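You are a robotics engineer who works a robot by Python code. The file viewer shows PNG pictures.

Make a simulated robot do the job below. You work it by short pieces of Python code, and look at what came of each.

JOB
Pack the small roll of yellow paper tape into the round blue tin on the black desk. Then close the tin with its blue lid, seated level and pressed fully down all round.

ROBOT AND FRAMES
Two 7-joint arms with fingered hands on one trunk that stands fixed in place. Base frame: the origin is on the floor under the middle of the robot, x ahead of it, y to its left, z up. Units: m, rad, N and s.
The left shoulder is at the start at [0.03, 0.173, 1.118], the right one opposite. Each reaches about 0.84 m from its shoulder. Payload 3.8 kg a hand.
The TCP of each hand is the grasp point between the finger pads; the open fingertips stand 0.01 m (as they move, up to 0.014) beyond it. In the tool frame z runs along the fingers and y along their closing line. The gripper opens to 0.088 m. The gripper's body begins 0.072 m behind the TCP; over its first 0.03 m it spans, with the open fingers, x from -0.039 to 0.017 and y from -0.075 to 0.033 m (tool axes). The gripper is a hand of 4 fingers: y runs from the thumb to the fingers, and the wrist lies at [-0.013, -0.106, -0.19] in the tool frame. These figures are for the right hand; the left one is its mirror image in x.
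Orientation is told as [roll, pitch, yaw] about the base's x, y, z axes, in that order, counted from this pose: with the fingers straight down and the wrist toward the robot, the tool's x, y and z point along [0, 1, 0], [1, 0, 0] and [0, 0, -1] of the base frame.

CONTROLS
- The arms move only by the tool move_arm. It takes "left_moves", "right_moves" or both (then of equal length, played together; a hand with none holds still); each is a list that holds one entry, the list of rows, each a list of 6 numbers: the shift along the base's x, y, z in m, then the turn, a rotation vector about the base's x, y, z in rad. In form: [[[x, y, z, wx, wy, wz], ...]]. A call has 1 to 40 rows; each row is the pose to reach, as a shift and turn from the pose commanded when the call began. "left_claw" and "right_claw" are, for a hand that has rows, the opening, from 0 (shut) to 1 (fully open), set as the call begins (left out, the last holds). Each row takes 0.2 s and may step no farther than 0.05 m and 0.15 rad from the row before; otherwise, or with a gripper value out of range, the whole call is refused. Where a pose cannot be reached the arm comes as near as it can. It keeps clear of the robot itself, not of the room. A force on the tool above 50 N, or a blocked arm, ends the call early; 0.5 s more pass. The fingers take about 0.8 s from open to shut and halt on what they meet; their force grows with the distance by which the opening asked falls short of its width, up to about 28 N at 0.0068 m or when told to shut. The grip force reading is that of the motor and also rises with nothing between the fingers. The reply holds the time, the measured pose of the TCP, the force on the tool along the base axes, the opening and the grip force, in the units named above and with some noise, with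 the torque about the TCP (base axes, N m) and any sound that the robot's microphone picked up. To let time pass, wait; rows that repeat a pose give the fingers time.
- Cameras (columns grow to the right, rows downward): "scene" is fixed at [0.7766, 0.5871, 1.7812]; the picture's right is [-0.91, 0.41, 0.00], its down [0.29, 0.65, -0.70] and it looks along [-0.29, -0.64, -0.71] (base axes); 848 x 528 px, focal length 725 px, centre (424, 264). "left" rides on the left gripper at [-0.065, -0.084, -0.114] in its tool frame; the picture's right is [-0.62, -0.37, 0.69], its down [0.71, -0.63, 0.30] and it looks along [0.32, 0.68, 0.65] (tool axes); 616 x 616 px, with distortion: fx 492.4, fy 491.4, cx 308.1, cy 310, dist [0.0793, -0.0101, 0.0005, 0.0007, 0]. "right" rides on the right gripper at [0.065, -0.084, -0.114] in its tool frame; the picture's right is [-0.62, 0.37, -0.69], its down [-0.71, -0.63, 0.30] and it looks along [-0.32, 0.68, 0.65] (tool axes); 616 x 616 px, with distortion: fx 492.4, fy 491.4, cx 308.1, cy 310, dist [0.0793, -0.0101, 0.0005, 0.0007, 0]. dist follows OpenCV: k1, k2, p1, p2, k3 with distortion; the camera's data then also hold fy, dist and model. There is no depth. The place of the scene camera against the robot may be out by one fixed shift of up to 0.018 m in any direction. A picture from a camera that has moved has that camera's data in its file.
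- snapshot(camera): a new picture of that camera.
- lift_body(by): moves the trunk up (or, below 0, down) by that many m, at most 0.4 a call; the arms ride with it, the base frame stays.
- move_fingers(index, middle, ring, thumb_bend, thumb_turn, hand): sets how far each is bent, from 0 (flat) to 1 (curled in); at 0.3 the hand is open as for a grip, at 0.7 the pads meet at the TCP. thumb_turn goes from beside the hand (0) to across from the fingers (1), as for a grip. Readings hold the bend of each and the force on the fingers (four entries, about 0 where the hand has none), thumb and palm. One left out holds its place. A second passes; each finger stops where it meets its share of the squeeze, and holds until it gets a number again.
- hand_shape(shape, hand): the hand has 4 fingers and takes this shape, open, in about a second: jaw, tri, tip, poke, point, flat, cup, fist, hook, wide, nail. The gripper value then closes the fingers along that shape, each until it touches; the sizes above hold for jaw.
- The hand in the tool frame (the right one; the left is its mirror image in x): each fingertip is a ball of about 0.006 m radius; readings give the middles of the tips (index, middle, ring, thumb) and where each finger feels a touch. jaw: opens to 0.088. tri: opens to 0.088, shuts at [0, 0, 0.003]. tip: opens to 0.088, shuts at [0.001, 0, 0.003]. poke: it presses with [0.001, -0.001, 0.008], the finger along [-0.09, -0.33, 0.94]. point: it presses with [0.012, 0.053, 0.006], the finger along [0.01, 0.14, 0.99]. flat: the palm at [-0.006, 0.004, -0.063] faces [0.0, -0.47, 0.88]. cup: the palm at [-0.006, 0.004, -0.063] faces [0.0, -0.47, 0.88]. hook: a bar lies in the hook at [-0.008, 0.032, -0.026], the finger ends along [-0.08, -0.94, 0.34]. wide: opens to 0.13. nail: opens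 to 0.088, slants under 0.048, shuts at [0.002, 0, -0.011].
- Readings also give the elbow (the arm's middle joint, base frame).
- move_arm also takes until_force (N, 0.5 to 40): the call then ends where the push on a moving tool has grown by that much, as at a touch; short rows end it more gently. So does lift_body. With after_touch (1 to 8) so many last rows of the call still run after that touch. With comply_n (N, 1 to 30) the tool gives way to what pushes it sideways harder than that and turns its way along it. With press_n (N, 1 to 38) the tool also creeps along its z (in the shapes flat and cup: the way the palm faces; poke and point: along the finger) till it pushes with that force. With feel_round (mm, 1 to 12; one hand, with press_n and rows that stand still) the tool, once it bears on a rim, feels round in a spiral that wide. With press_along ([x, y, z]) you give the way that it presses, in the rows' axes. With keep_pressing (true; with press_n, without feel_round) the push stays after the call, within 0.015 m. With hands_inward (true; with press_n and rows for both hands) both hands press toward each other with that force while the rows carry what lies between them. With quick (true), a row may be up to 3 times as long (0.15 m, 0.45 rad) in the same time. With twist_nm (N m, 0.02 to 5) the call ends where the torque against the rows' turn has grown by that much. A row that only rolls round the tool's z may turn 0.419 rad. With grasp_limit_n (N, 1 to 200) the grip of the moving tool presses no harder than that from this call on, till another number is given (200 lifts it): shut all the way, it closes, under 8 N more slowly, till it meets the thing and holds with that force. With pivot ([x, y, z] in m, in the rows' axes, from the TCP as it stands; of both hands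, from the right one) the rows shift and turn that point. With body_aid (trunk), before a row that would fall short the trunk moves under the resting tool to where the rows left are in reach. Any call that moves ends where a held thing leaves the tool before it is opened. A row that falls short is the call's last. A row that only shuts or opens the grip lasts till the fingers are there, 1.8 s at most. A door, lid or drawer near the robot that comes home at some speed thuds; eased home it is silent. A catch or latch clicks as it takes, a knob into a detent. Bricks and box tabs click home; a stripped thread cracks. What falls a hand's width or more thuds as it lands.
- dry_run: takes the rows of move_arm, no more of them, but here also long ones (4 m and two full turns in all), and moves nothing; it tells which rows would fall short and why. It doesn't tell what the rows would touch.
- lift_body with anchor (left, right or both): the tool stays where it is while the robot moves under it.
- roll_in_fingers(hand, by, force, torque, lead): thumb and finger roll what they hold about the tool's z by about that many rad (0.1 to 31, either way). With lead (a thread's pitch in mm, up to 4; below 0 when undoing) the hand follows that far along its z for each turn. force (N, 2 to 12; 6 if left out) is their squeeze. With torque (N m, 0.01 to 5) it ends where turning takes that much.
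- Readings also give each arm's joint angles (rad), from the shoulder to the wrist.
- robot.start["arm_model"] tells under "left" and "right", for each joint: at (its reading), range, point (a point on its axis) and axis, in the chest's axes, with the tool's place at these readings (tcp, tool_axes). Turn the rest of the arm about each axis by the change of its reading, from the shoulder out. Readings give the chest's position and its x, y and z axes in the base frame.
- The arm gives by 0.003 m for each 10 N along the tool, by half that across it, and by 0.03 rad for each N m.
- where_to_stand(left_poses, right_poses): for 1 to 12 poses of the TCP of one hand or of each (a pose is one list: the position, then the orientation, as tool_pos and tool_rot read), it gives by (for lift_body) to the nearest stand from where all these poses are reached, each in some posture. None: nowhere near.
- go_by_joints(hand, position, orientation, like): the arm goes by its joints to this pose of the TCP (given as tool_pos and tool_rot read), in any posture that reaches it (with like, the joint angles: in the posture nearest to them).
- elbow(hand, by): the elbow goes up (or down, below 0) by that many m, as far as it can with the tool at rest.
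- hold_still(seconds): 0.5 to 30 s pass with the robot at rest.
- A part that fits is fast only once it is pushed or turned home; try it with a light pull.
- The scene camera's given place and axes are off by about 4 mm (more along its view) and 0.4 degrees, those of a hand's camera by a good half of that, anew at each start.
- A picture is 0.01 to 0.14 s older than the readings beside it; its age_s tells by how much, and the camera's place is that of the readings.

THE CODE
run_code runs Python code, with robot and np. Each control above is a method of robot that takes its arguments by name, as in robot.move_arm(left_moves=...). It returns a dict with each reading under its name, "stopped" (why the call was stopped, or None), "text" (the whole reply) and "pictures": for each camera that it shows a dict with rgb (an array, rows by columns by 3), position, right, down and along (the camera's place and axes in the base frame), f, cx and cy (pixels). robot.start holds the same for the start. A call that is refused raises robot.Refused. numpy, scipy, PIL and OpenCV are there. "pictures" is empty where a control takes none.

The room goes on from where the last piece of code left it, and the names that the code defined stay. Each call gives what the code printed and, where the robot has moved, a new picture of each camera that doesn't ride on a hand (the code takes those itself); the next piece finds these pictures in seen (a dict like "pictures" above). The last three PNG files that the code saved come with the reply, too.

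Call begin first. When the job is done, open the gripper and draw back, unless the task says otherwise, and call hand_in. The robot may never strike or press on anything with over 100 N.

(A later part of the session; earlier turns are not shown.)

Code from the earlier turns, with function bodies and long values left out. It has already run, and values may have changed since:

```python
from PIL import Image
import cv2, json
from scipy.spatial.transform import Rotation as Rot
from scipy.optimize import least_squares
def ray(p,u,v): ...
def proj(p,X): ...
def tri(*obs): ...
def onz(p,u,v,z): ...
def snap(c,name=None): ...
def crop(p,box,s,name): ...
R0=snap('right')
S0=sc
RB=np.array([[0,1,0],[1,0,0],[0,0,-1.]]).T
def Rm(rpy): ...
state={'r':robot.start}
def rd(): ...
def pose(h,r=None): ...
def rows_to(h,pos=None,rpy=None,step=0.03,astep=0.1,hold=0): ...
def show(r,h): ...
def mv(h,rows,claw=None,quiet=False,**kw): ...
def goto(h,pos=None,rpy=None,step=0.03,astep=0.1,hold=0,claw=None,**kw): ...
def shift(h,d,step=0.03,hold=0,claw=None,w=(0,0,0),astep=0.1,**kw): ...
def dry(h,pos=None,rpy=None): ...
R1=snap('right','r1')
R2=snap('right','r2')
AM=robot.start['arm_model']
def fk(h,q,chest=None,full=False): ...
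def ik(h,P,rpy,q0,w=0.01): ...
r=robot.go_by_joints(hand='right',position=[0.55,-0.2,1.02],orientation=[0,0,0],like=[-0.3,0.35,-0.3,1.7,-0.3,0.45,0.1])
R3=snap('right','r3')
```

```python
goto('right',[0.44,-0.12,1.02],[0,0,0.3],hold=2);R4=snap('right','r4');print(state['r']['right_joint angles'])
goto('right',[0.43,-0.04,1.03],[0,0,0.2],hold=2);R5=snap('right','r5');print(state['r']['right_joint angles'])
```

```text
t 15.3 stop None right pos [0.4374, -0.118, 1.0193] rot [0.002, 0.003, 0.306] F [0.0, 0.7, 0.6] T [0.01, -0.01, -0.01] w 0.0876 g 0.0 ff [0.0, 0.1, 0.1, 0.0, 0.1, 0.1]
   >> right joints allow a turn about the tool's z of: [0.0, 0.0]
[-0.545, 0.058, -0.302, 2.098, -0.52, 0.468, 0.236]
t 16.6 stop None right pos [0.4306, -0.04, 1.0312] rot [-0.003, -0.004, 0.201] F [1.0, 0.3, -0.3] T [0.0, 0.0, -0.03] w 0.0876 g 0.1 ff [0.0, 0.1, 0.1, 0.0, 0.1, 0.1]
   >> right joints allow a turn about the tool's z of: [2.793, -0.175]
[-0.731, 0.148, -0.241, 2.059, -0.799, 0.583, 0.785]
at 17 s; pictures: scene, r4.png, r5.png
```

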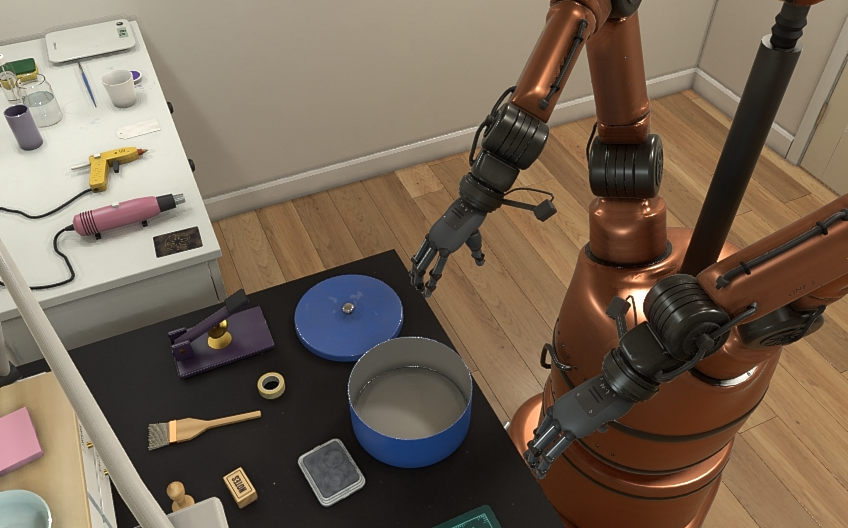

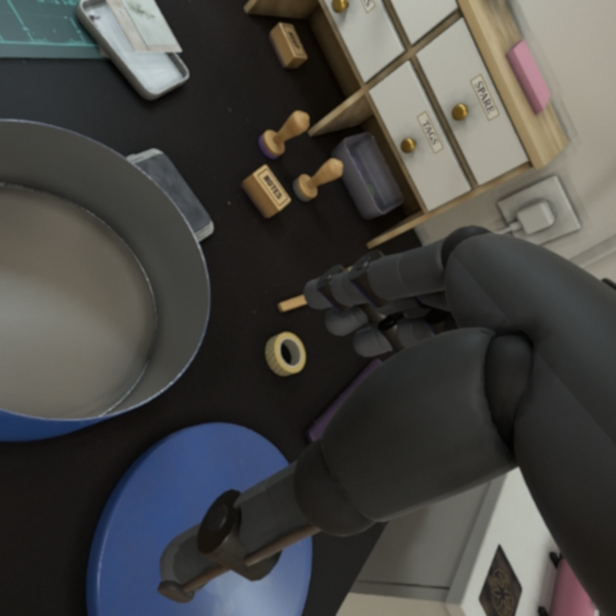

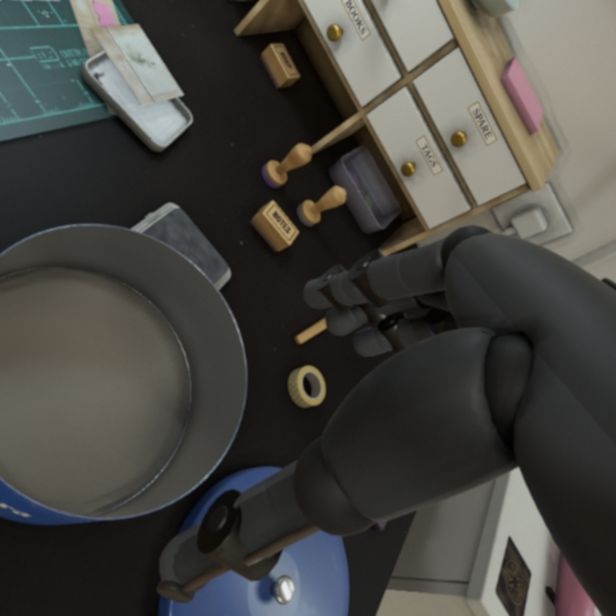

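```python
def circ(c,r,n=180,tilt=(0,0)):
    a=np.linspace(0,2*np.pi,n,endpoint=False)
    x=r*np.cos(a);y=r*np.sin(a)
    return np.array(c)+np.stack([x,y,tilt[0]*x+tilt[1]*y],1)
def fitc(obs,x0,fix={}):
    def full(x):
        x=x.copy()
        for k,v in fix.items():x[k]=v
        return x
    def f(x):
        x=full(x);res=[]
        for p,pts in obs:
            for u,v in pts:
                X=onz(p,u,v,x[2]);res.append(np.hypot(X[0]-x[0],X[1]-x[1])-x[3])
        return np.array(res)
    s=least_squares(f,np.array(x0,float),loss='soft_l1',f_scale=0.001)
    return full(s.x),np.std(s.fun)
def overlay(p,curves,name,box=None,s=2,pts=None):
    im=p['rgb']
    box=box or (0,0,im.shape[1],im.shape[0])
    im=np.array(Image.fromarray(im).crop(box).resize(((box[2]-box[0])*s,(box[3]-box[1])*s),Image.BICUBIC))
    cols=[(255,0,0),(0,255,0),(255,255,0),(0,255,255),(255,0,255),(255,128,0)]
    for i,c in enumerate(curves):
        for u,v in proj(p,c):
            if abs(u)<5000 and abs(v)<5000: cv2.circle(im,(int(round((u-box[0]+.5)*s-.5)),int(round((v-box[1]+.5)*s-.5))),1,cols[i%6],-1)
    if pts is not None:
        for u,v in pts: cv2.circle(im,(int(round((u-box[0]+.5)*s-.5)),int(round((v-box[1]+.5)*s-.5))),2,(255,255,255),-1)
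    Image.fromarray(im).save(name+'.png')
obs=[(R4,[(10,120),(125,156),(198,240),(210,295),(180,375),(110,416),(50,419)]),
(R5,[(80,224),(135,231),(219,292),(246,370),(220,462),(160,507),(90,517),(2,253)]),
(R1,[(2,162),(100,219),(129,295),(100,362),(40,398)]),
(R2,[(12,97),(80,188),(86,230),(50,302)])]
tin,e=fitc(obs,[0.53,-0.04,0.85,0.1]);print(tin,e)
obsL=[(R0,[(65,238),(140,260),(188,345),(150,417),(85,436),(2,265)]),(R2,[(105,375),(185,411),(218,475),(2,416)]),(R3,[(65,403),(150,432),(195,510),(2,416)]),(R1,[(180,362),(245,396),(264,460),(92,465),(125,385)])]
lid,e=fitc(obsL,[0.53,-0.26,0.76,0.1]);print(lid,e)
overlay(R5,[circ(tin[:3],tin[3]),circ([tin[0],tin[1],0.74],tin[3]),circ(lid[:3],lid[3])],'a')
overlay(S0,[circ(tin[:3],tin[3]),circ([tin[0],tin[1],0.74],tin[3]),circ(lid[:3],lid[3])],'b',(230,240,500,490),4)
print('tape',tri((R0,135.5,177.5),(R1,212,290),(R2,206.5,309.3),(R3,126,290),(R4,289.5,352),(R5,311.5,385)))
print('knob',tri((R0,105.3,327.3),(R1,198,453),(R2,118.7,504),(R3,72,562),(R5,284,589)))
```

```text
[ 0.5077 -0.0187  0.8362  0.097 ] 0.0012090721153359494
[ 0.5289 -0.2571  0.7643  0.0998] 0.0014467205284991594
tape (array([ 0.7039, -0.1648,  0.7634]), [0.002, 0.0033, 0.0016, 0.0023, 0.0012, 0.002])
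knob (array([ 0.5295, -0.2581,  0.7795]), [0.0014, 0.0027, 0.0018, 0.0023, 0.0011])
at 17 s; pictures: a.png, b.png
```

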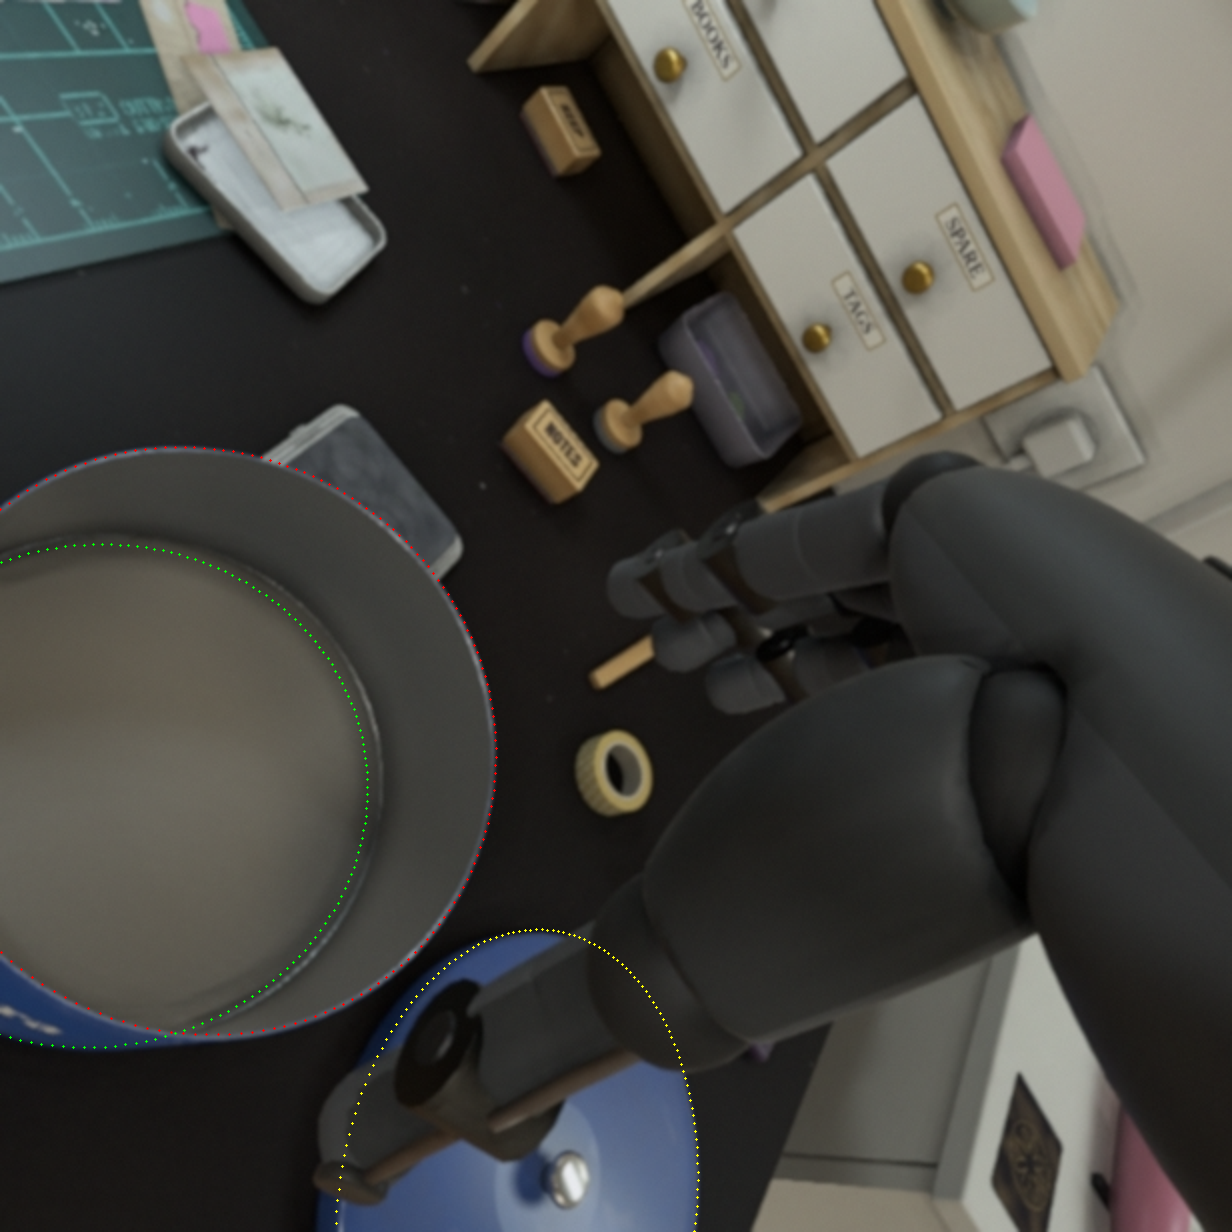

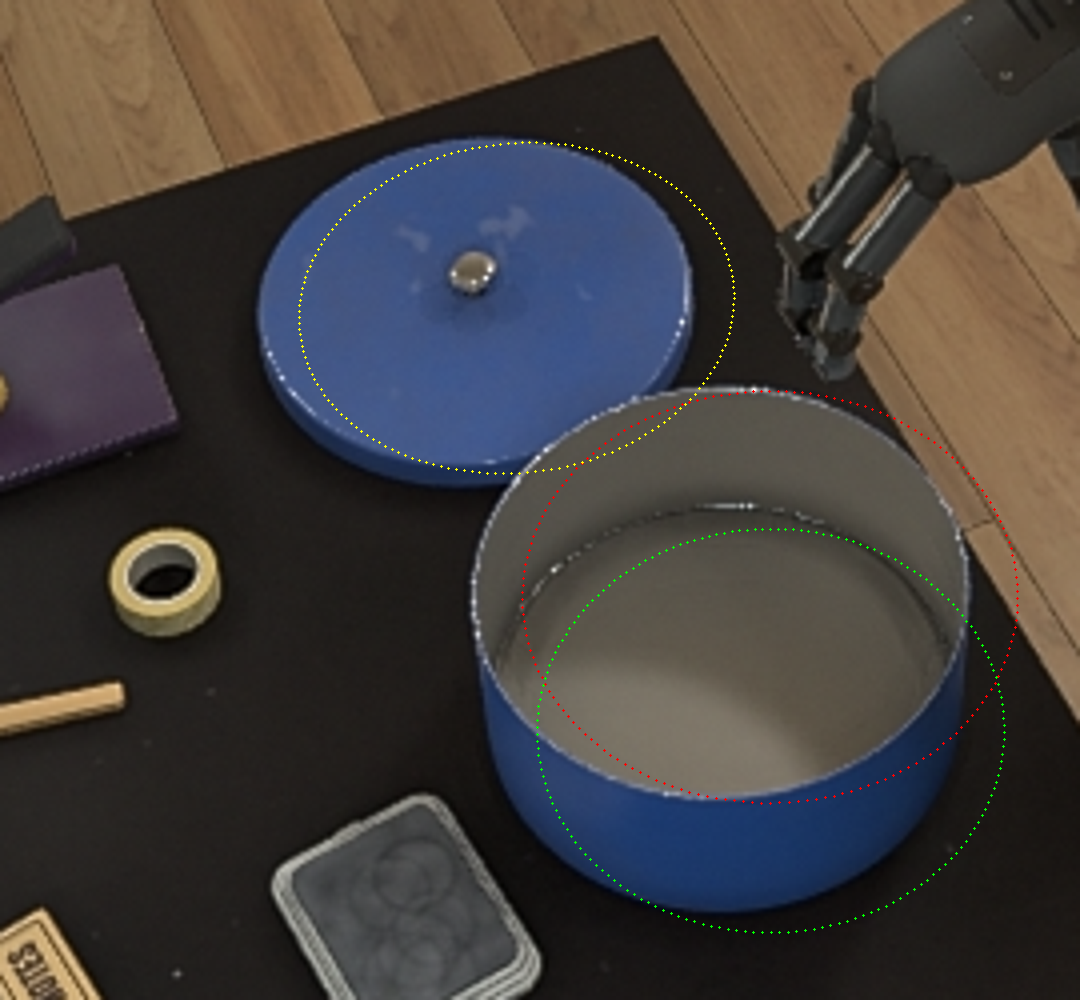

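```python
goto('right',[0.60,-0.165,0.96],[0,0,0])
r=robot.hand_shape(shape='tri',hand='right');state['r']=r;print(r['right_fingertips'],r['right_gripper_width'])
for c in (0.8,0.5,0.25,0.0,0.8):
    r=mv('right',[[0]*6]*3,claw=c,quiet=True);print(c,r['right_fingertips'],r['right_gripper_width'],r['right_bend'])
R6=snap('right','r6')
goto('right',[0.69,-0.165,0.84],[0,0,0],hold=2);R7=snap('right','r7');print(state['r']['right_joint angles'])
```

```text
t 18.7 stop None right pos [0.6013, -0.1665, 0.9587] rot [0.002, 0.004, -0.001] F [-0.3, -0.6, 0.1] T [-0.01, 0.02, -0.02] w 0.0876 g 0.1 ff [0.0, 0.0, 0.0, 0.0, 0.0, 0.1]
   >> right joints allow a turn about the tool's z of: [1.92, -1.571]
[[0.0073, 0.049, 0.0021], [-0.0072, 0.0492, 0.0032], [-0.021, -0.0057, -0.0427], [-0.0001, -0.0501, 0.0007]] 0.0863
0.8 [[0.0066, 0.0416, 0.0027], [-0.0064, 0.0413, 0.0032], [-0.0208, -0.0054, -0.0452], [0.0002, -0.042, 0.0023]] 0.0693 [0.38, 0.38, 0.95, 0.38, 0.98]
0.5 [[0.0069, 0.0265, 0.0035], [-0.0072, 0.0285, 0.0033], [-0.0206, -0.0056, -0.0467], [0.0002, -0.0279, 0.0027]] 0.0434 [0.5, 0.5, 0.95, 0.51, 1.0]
0.25 [[0.007, 0.0163, 0.0033], [-0.0069, 0.0176, 0.0029], [-0.0208, -0.0063, -0.0457], [-0.0005, -0.0169, 0.0026]] 0.0217 [0.61, 0.6, 0.95, 0.6, 1.0]
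0.0 [[0.0062, -0.003, 0.0007], [-0.0079, -0.0073, -0.0029], [-0.021, -0.0066, -0.0502], [0.0003, 0.006, -0.0031]] 0.0 [0.73, 0.75, 0.98, 0.79, 1.0]
0.8 [[0.0071, 0.0413, 0.0037], [-0.0064, 0.0418, 0.0033], [-0.0213, -0.0059, -0.0474], [0.0001, -0.0408, 0.0013]] 0.0685 [0.38, 0.39, 0.95, 0.4, 0.99]
t 28.6 stop None right pos [0.6896, -0.1631, 0.8411] rot [-0.001, 0.0, -0.002] F [0.0, 0.8, -0.3] T [0.0, -0.02, 0.02] w 0.0685 g 0.1 ff [0.0, 0.0, 0.0, 0.0, 0.1, 0.0]
   >> right joints allow a turn about the tool's z of: [1.222, -1.047]
[-0.11, 0.97, -0.187, 1.187, -0.456, 0.372, 0.314]
at 29 s; pictures: scene, r6.png, r7.png
```

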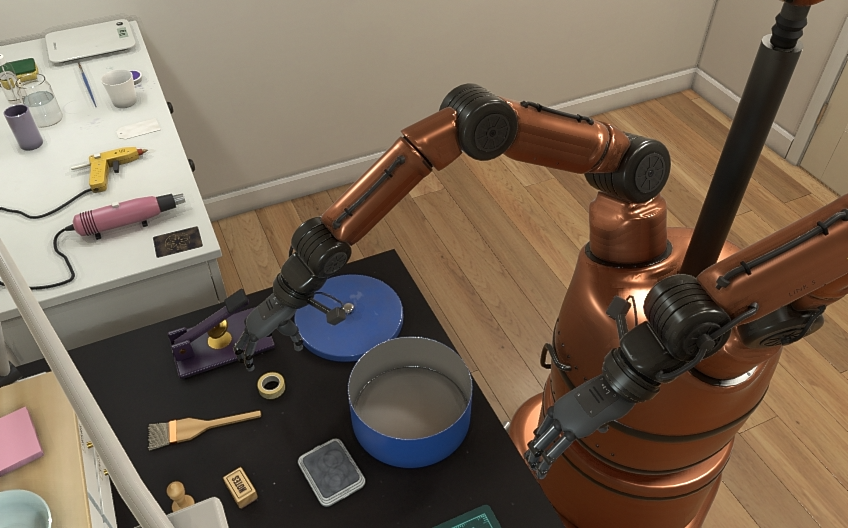

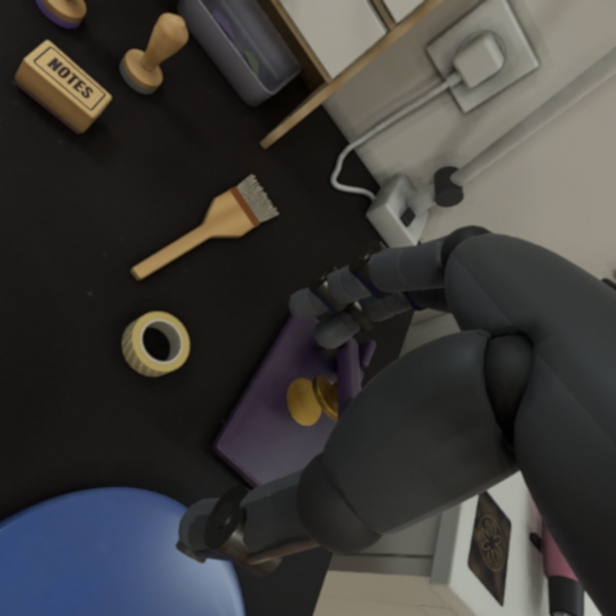

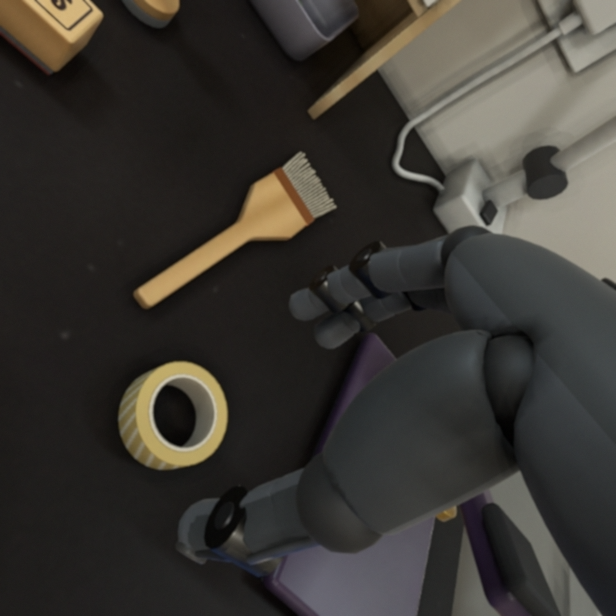

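```python
X,e=tri((R3,126,290),(R4,289.5,352),(R5,311.5,385),(R6,160,341),(R7,182.5,412));print(X,e)
print(tri((R6,160,341),(R7,182.5,412),(R4,289.5,352)))
for z in (0.755,0.76,0.765): print(onz(R7,182.5,412,z),onz(R6,160,341,z))
print('speck',tri((R3,64,247),(R6,90,293),(R7,66,336)))
overlay(R7,[circ(X,0.0225,60),circ(X-[0,0,0.015],0.0225,60)],'a',(100,340,260,500),6)
```

```text
[ 0.7051 -0.1665  0.7617] [0.0018, 0.0009, 0.0009, 0.0003, 0.0007]
(array([ 0.7044, -0.1662,  0.7621]), [0.0005, 0.0006, 0.0006])
[ 0.708  -0.1693  0.755 ] [ 0.7091 -0.1676  0.755 ]
[ 0.7054 -0.1676  0.76  ] [ 0.7061 -0.1665  0.76  ]
[ 0.7028 -0.1658  0.765 ] [ 0.7031 -0.1655  0.765 ]
speck (array([ 0.696 , -0.111 ,  0.7615]), [0.0007, 0.0005, 0.0002])
at 29 s; pictures: a.png
```

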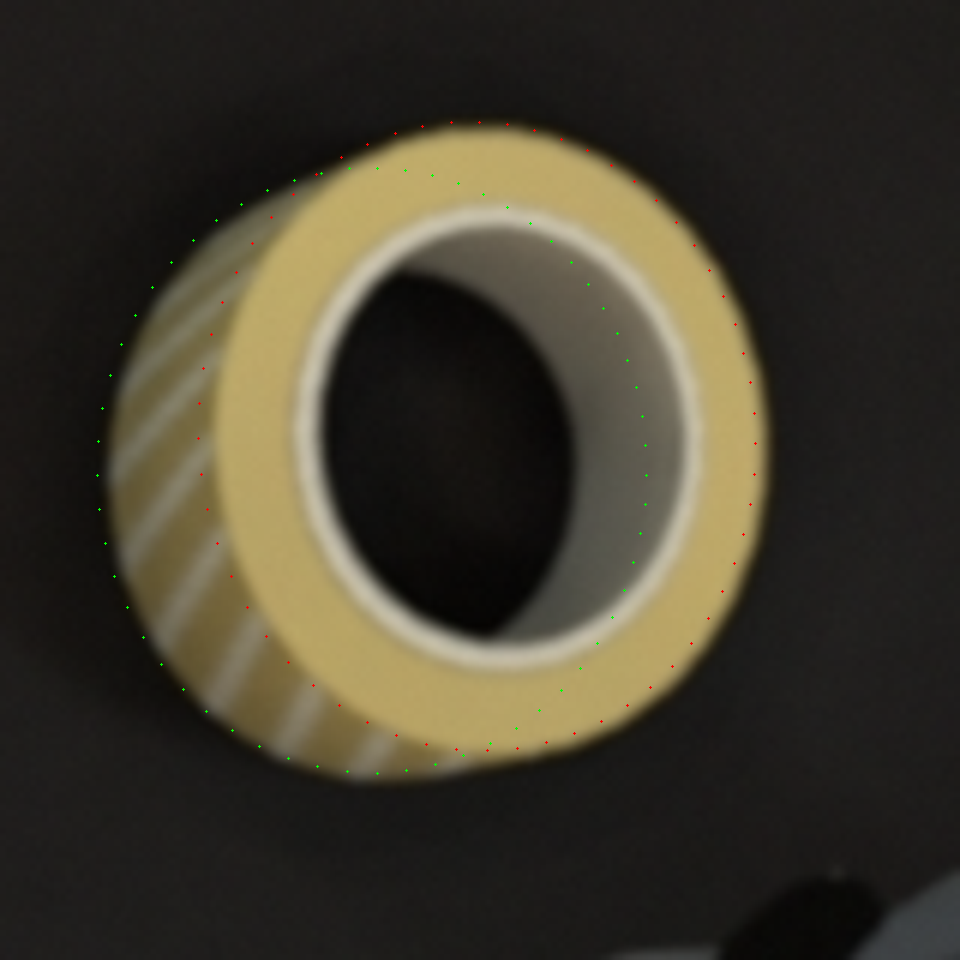

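```python
goto('right',[0.705,-0.1672,0.785],[0,0,0],step=0.02,hold=2);R8=snap('right','r8')
shift('right',[0,0,-0.034],step=0.004,until_force=3)
R9=snap('right','r9')
```

```text
t 29.6 stop None right pos [0.7044, -0.1689, 0.7843] rot [-0.001, -0.002, -0.003] F [-1.3, -1.0, 0.4] T [-0.01, -0.02, 0.02] w 0.0685 g 0.1 ff [0.1, 0.0, 0.0, 0.1, 0.1, 0.1]
   >> right joints allow a turn about the tool's z of: [1.047, -0.873]
t 31.1 stop stopped in row 5 (right hand): the force on the tool changed by as much as was asked; the commanded pose now lies on the row's line, as far along as the tool got right pos [0.7053, -0.169, 0.7747] rot [-0.001, 0.0, -0.002] F [-0.6, 0.0, 1.1] T [0.0, 0.11, 0.0] w 0.0686 g 0.1 ff [0.0, 0.0, 0.1, 0.0, 1.6, 0.0]
   >> right joints allow a turn about the tool's z of: [1.047, -0.873]
   >> stopped in row 5 (right hand): the force on the tool changed by as much as was asked; the commanded pose now lies on the row's line, as far along as the tool got
at 31 s; pictures: scene, r8.png, r9.png
```

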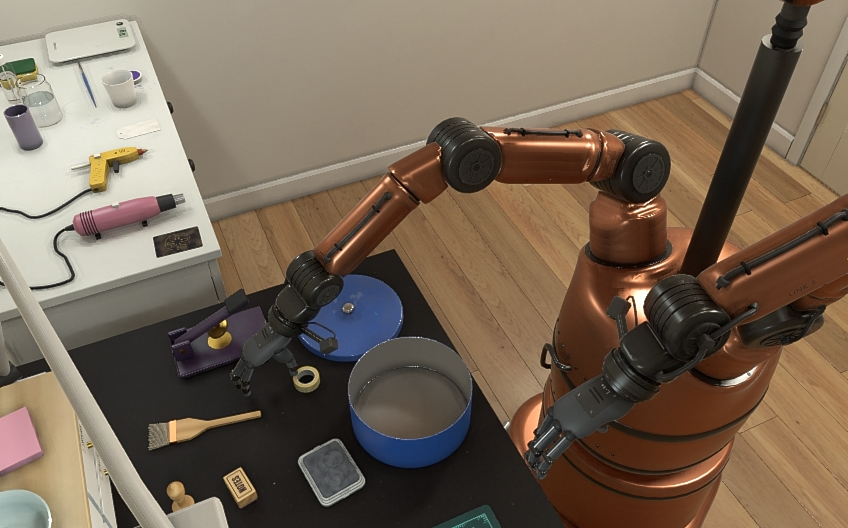

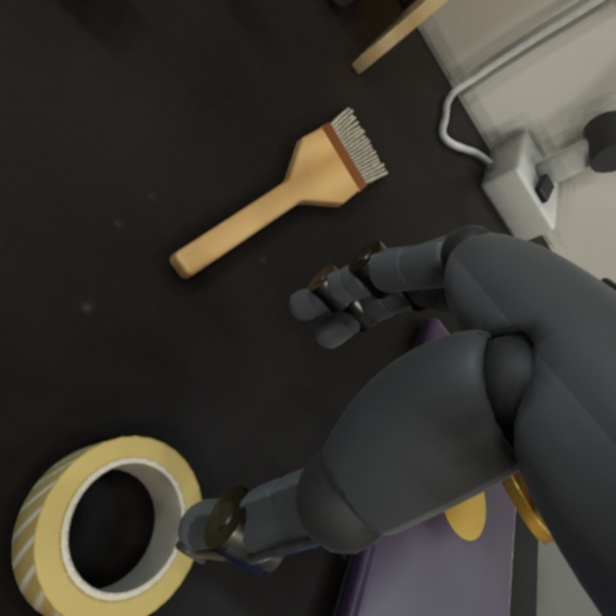

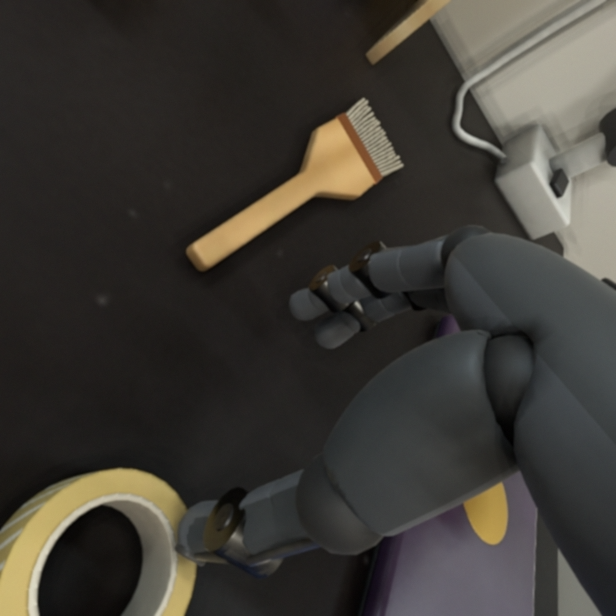

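```python
shift('right',[0,0,0.06],step=0.015,hold=1)
goto('right',[0.64,-0.16,0.85],[0,0,0],hold=2);R10=snap('right','r10')
print(tri((R8,121,527),(R9,103,566)))
print('speck',tri((R3,64,247),(R6,90,293),(R7,66,336),(R8,87,307),(R9,102,299)), tri((R7,66,336),(R8,87,307),(R9,102,299)))
print('brush',tri((R6,137,273),(R7,142,299),(R8,178,264),(R9,196,256)))
print(onz(R8,121,527,0.762),onz(R9,103,566,0.762))
```

```text
t 32.3 stop None right pos [0.7042, -0.1678, 0.8326] rot [-0.001, -0.002, -0.002] F [0.0, 0.9, 0.2] T [0.03, 0.0, 0.01] w 0.0686 g 0.1 ff [0.1, 0.0, 0.1, 0.0, 0.0, 0.1]
   >> right joints allow a turn about the tool's z of: [1.047, -0.873]
t 33.6 stop None right pos [0.6395, -0.1602, 0.8517] rot [-0.001, -0.002, -0.002] F [0.1, 1.0, 0.7] T [0.01, 0.0, 0.0] w 0.0686 g 0.0 ff [0.0, 0.0, 0.0, 0.0, 0.0, 0.0]
   >> right joints allow a turn about the tool's z of: [1.571, -1.396]
(array([ 0.619 , -0.1001,  0.9018]), [0.0024, 0.0024])
speck (array([ 0.6966, -0.111 ,  0.7598]), [0.0011, 0.0002, 0.0001, 0.0001, 0.001]) (array([ 0.7009, -0.1115,  0.7509]), [0.0001, 0.0005, 0.0003])
brush (array([ 0.74  , -0.1226,  0.749 ]), [0.0008, 0.0007, 0.0005, 0.0004])
[ 0.6566 -0.1568  0.762 ] [ 0.646  -0.1537  0.762 ]
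at 34 s; pictures: scene, r10.png
```

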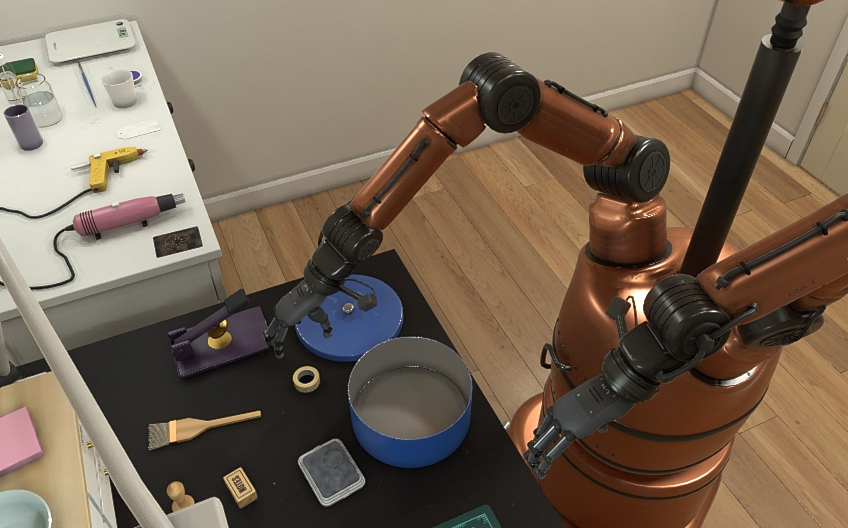

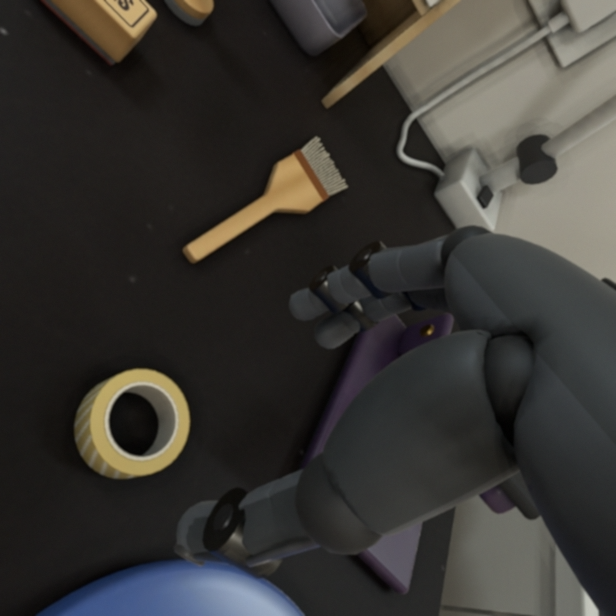

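```python
print(tri((R9,103,566),(R10,141,421)))
goto('right',[0.635,-0.158,0.81],[0,0,0.25],step=0.02,hold=2);R11=snap('right','r11')
for z in (0.76,0.765,0.77):print(onz(R10,141,421,z))
```

```text
(array([ 0.6468, -0.1554,  0.7588]), [0.0004, 0.0004])
t 34.8 stop None right pos [0.6369, -0.1579, 0.8094] rot [-0.005, -0.002, 0.259] F [0.6, -0.4, -0.6] T [-0.02, -0.01, 0.01] w 0.0686 g 0.0 ff [0.0, 0.1, 0.0, 0.0, 0.1, 0.0]
   >> right joints allow a turn about the tool's z of: [1.92, -1.222]
[ 0.6465 -0.1554  0.76  ]
[ 0.6443 -0.1539  0.765 ]
[ 0.6421 -0.1525  0.77  ]
at 35 s; pictures: scene, r11.png
```

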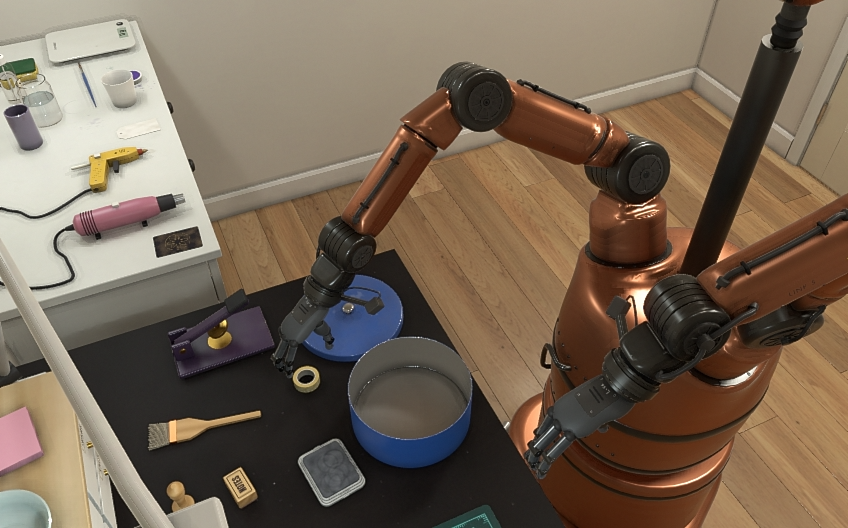

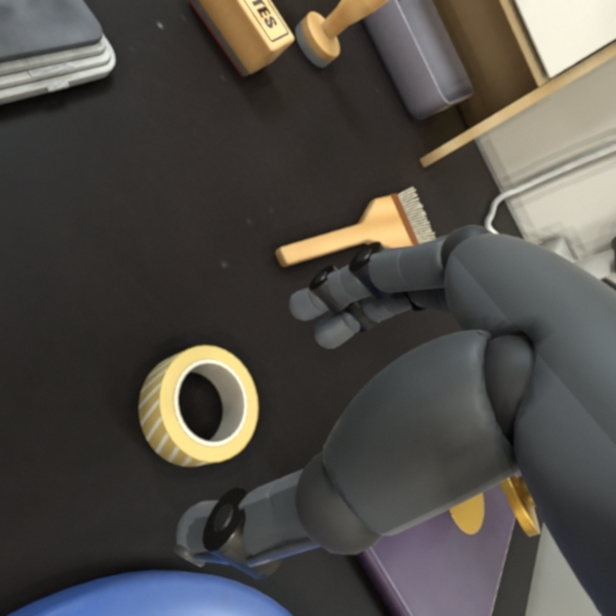

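```python
X,e=tri((R9,103,566),(R10,141,421),(R11,210,403));print(X,e)
print(onz(R11,210,403,0.765))
goto('right',[0.6455,-0.1548,0.785],[0,0,0.25],step=0.01,hold=2);R12=snap('right','r12')
```

```text
[ 0.6466 -0.1551  0.7595] [0.0004, 0.0004, 0.0001]
[ 0.643  -0.1538  0.765 ]
t 36.1 stop None right pos [0.6453, -0.1559, 0.7852] rot [0.011, 0.0, 0.25] F [-0.5, 0.3, -0.1] T [-0.01, 0.02, 0.02] w 0.0686 g 0.0 ff [0.0, 0.0, 0.0, 0.1, 0.1, 0.0]
   >> right joints allow a turn about the tool's z of: [1.745, -1.047]
at 36 s; pictures: scene, r12.png
```

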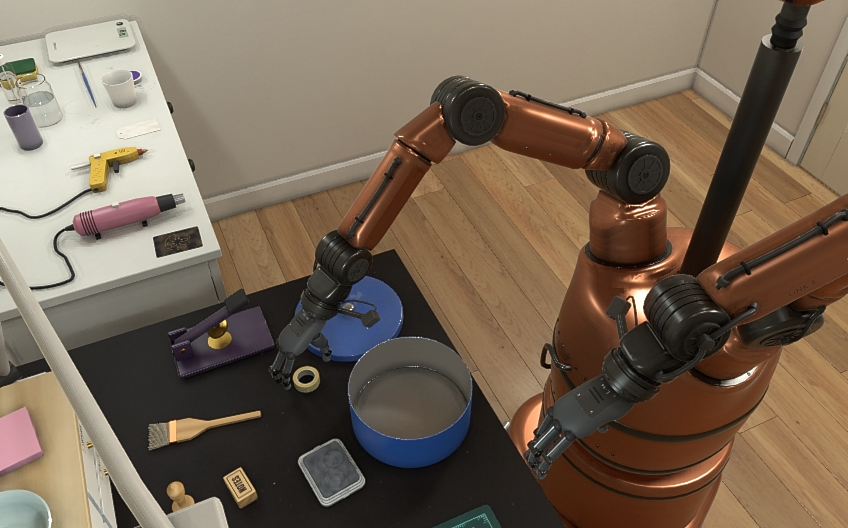

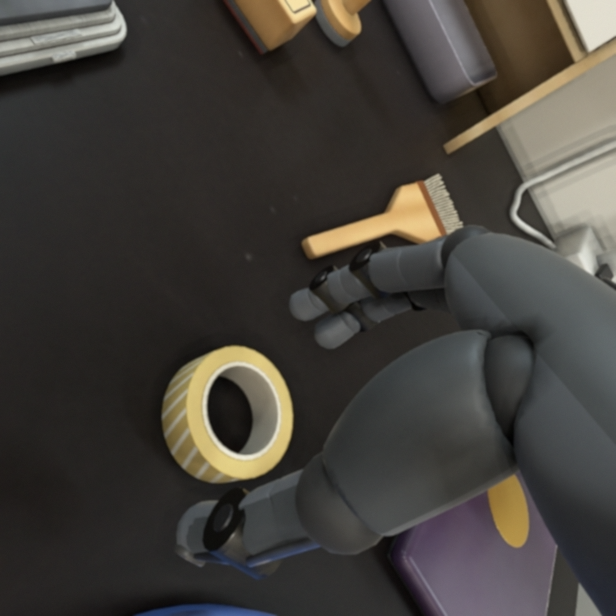

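```python
print(onz(R12,240,411,0.762),tri((R9,103,566),(R10,141,421),(R11,210,403),(R12,240,411)))
shift('right',[0,0.0005,-0.034],step=0.003,until_force=3)
R13=snap('right','r13')
```

```text
[ 0.6443 -0.1555  0.762 ] (array([ 0.6469, -0.1556,  0.7587]), [0.0006, 0.0002, 0.0005, 0.0009])
t 38.9 stop stopped in row 11 (right hand): the force on the tool changed by as much as was asked; the commanded pose now lies on the row's line, as far along as the tool got right pos [0.6458, -0.1552, 0.7611] rot [0.009, -0.001, 0.25] F [-0.9, -0.3, 2.8] T [-0.02, -0.09, 0.01] w 0.0686 g 0.0 ff [0.1, 2.5, 0.1, 0.1, 0.0, 0.0]
   >> right joints allow a turn about the tool's z of: [1.745, -1.047]
   >> stopped in row 11 (right hand): the force on the tool changed by as much as was asked; the commanded pose now lies on the row's line, as far along as the tool got
at 39 s; pictures: scene, r13.png
```

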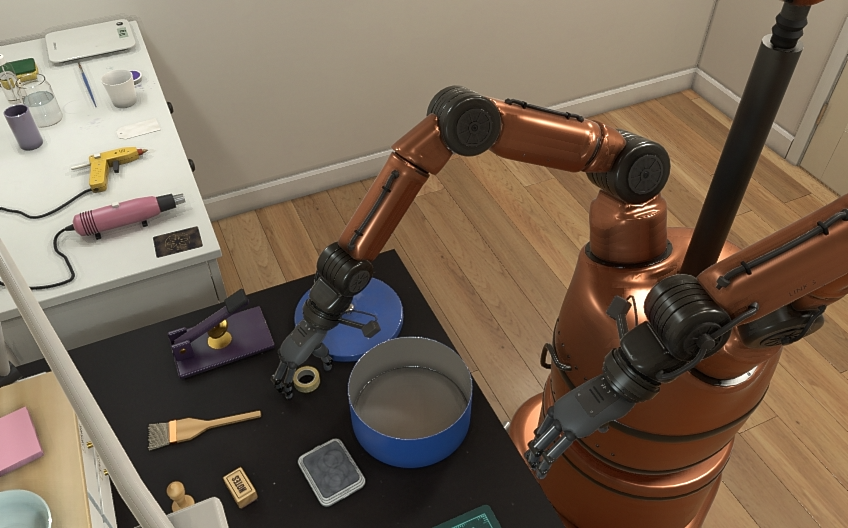

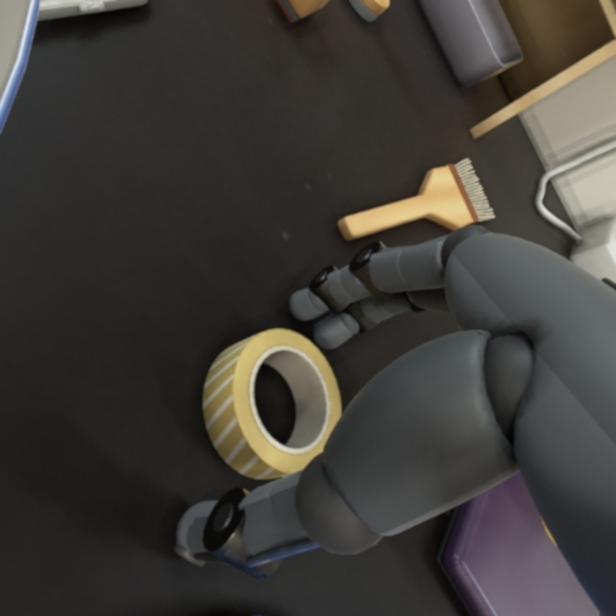

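```python
shift('right',[0,0,0.0017],hold=1)
r=mv('right',[[0]*6]*4,claw=0.0,grasp_limit_n=8);print(r['right_fingertips'])
R14=snap('right','r14')
r=shift('right',[0,0,0.04],step=0.008,hold=2);print(r['right_fingertips'])
R15=snap('right','r15')
```

```text
t 39.8 stop None right pos [0.6452, -0.1551, 0.7619] rot [0.011, 0.0, 0.25] F [0.0, -0.5, 1.2] T [0.0, 0.0, 0.04] w 0.069 g 0.1 ff [0.0, 0.0, 0.0, 0.1, 0.0, 0.0]
   >> right joints allow a turn about the tool's z of: [1.745, -1.047]
t 42.1 stop None right pos [0.6453, -0.1551, 0.7614] rot [0.011, 0.0, 0.25] F [0.3, 0.3, 0.1] T [-0.01, 0.0, 0.01] w 0.036 g 8.3 ff [3.8, 4.0, 0.1, 0.0, 7.5, 0.0]
   >> right joints allow a turn about the tool's z of: [1.745, -1.047]
[[0.0074, 0.0239, 0.0033], [-0.0065, 0.0251, 0.0038], [-0.0217, -0.0059, -0.053], [-0.0003, -0.0249, 0.0019]]
t 43.6 stop None right pos [0.6449, -0.1548, 0.801] rot [0.011, 0.0, 0.25] F [0.3, -0.4, 0.3] T [-0.02, -0.01, -0.02] w 0.0359 g 8.0 ff [3.7, 4.2, 0.0, 0.0, 7.6, 0.0]
   >> right joints allow a turn about the tool's z of: [1.745, -1.047]
[[0.0074, 0.0239, 0.0033], [-0.0065, 0.0251, 0.0038], [-0.0217, -0.0051, -0.0548], [-0.0003, -0.0249, 0.0019]]
at 44 s; pictures: scene, r14.png, r15.png
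```

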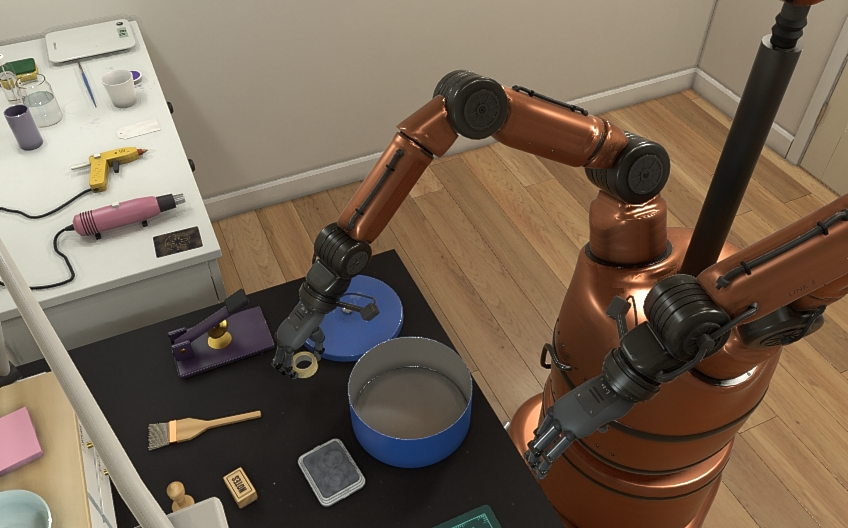

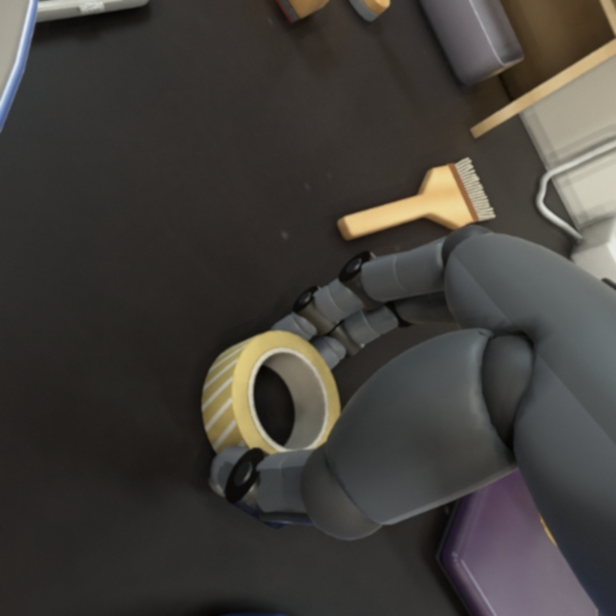

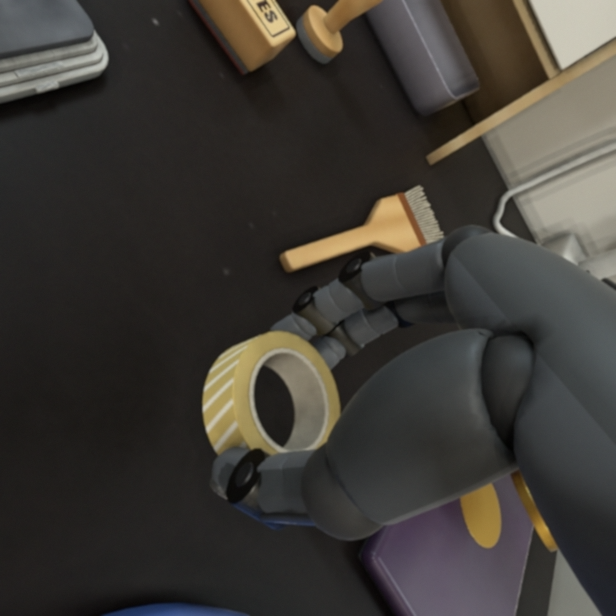

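```python
goto('right',[0.645,-0.155,0.90],[0,0,0.25],step=0.025)
goto('right',[0.515,-0.02,0.90],[0,0,0.25],step=0.025,hold=2);R16=snap('right','r16');print(state['r']['right_joint angles'])
overlay(R16,[circ(tin[:3],tin[3])],'a',s=1)
dry('right',[0.515,-0.02,0.765],[0,0,0.25])
```

```text
t 44.9 stop None right pos [0.6453, -0.1547, 0.9012] rot [0.005, 0.006, 0.248] F [-0.3, 0.1, -0.2] T [-0.01, -0.02, 0.01] w 0.0359 g 8.4 ff [3.8, 4.1, 0.0, 0.0, 7.6, 0.1]
   >> right joints allow a turn about the tool's z of: [1.745, -1.047]
t 47.0 stop None right pos [0.5152, -0.0215, 0.8989] rot [-0.008, 0.003, 0.248] F [0.3, -0.2, -0.9] T [0.02, 0.01, -0.04] w 0.0364 g 8.1 ff [3.7, 4.1, 0.0, 0.1, 7.5, 0.1]
   >> right joints allow a turn about the tool's z of: [2.793, -2.618]
[-0.744, 0.62, -0.513, 1.941, -0.604, 0.129, 0.609]
every row is in reach
right fingertips at the last pose, as now bent (base frame): [[0.536, -0.007, 0.762], [0.539, -0.02, 0.762], [0.515, -0.041, 0.82], [0.49, -0.025, 0.763]]
at 47 s; pictures: scene, r16.png, a.png
```

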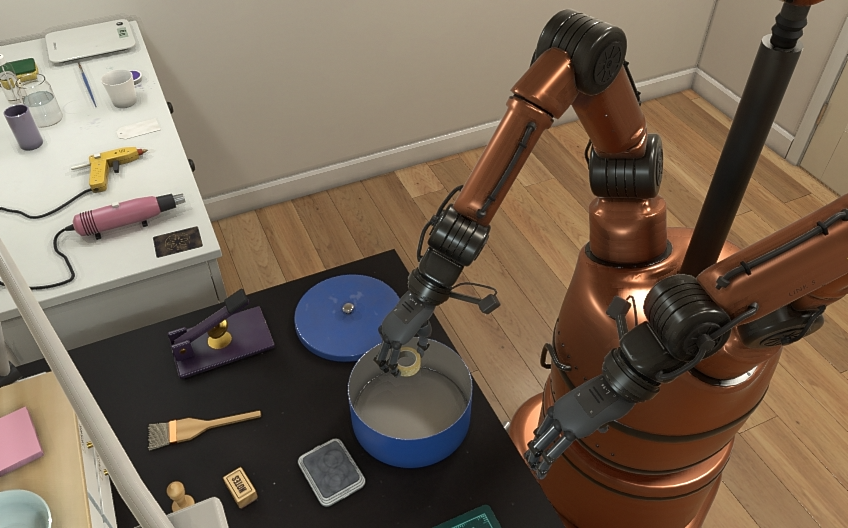

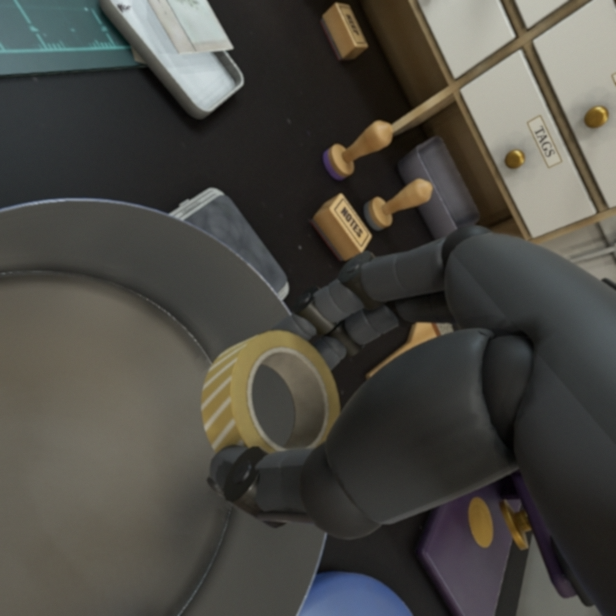

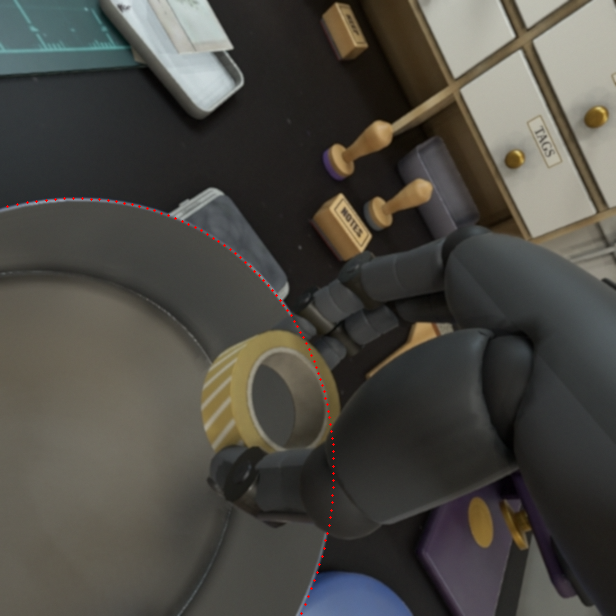

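```python
goto('right',[0.518,-0.02,0.79],[0,0,0.25],step=0.012,until_force=5);print(state['r']['right_joint angles'])
R17=snap('right','r17')
shift('right',[0,0,-0.03],step=0.003,until_force=2.5)
R18=snap('right','r18')
```

```text
t 51.8 stop None right pos [0.5172, -0.0185, 0.7897] rot [-0.001, -0.004, 0.249] F [-0.5, -0.2, 0.5] T [-0.03, -0.01, -0.02] w 0.0362 g 7.8 ff [3.7, 3.8, 0.0, 0.1, 7.4, 0.1]
   >> right joints allow a turn about the tool's z of: [3.142, -0.349]
[-0.77, 0.946, -0.658, 1.96, -0.559, -0.218, 0.703]
t 54.4 stop stopped in row 10 (right hand): the force on the tool changed by as much as was asked; the commanded pose now lies on the row's line, as far along as the tool got right pos [0.518, -0.0194, 0.7647] rot [-0.001, -0.004, 0.249] F [0.6, -0.4, 2.3] T [-0.01, 0.04, 0.02] w 0.0358 g 8.4 ff [3.8, 3.8, 0.0, 0.1, 7.6, 0.0]
   >> right joints allow a turn about the tool's z of: [3.142, -0.524]
   >> stopped in row 10 (right hand): the force on the tool changed by as much as was asked; the commanded pose now lies on the row's line, as far along as the tool got
at 54 s; pictures: scene, r17.png, r18.png
```

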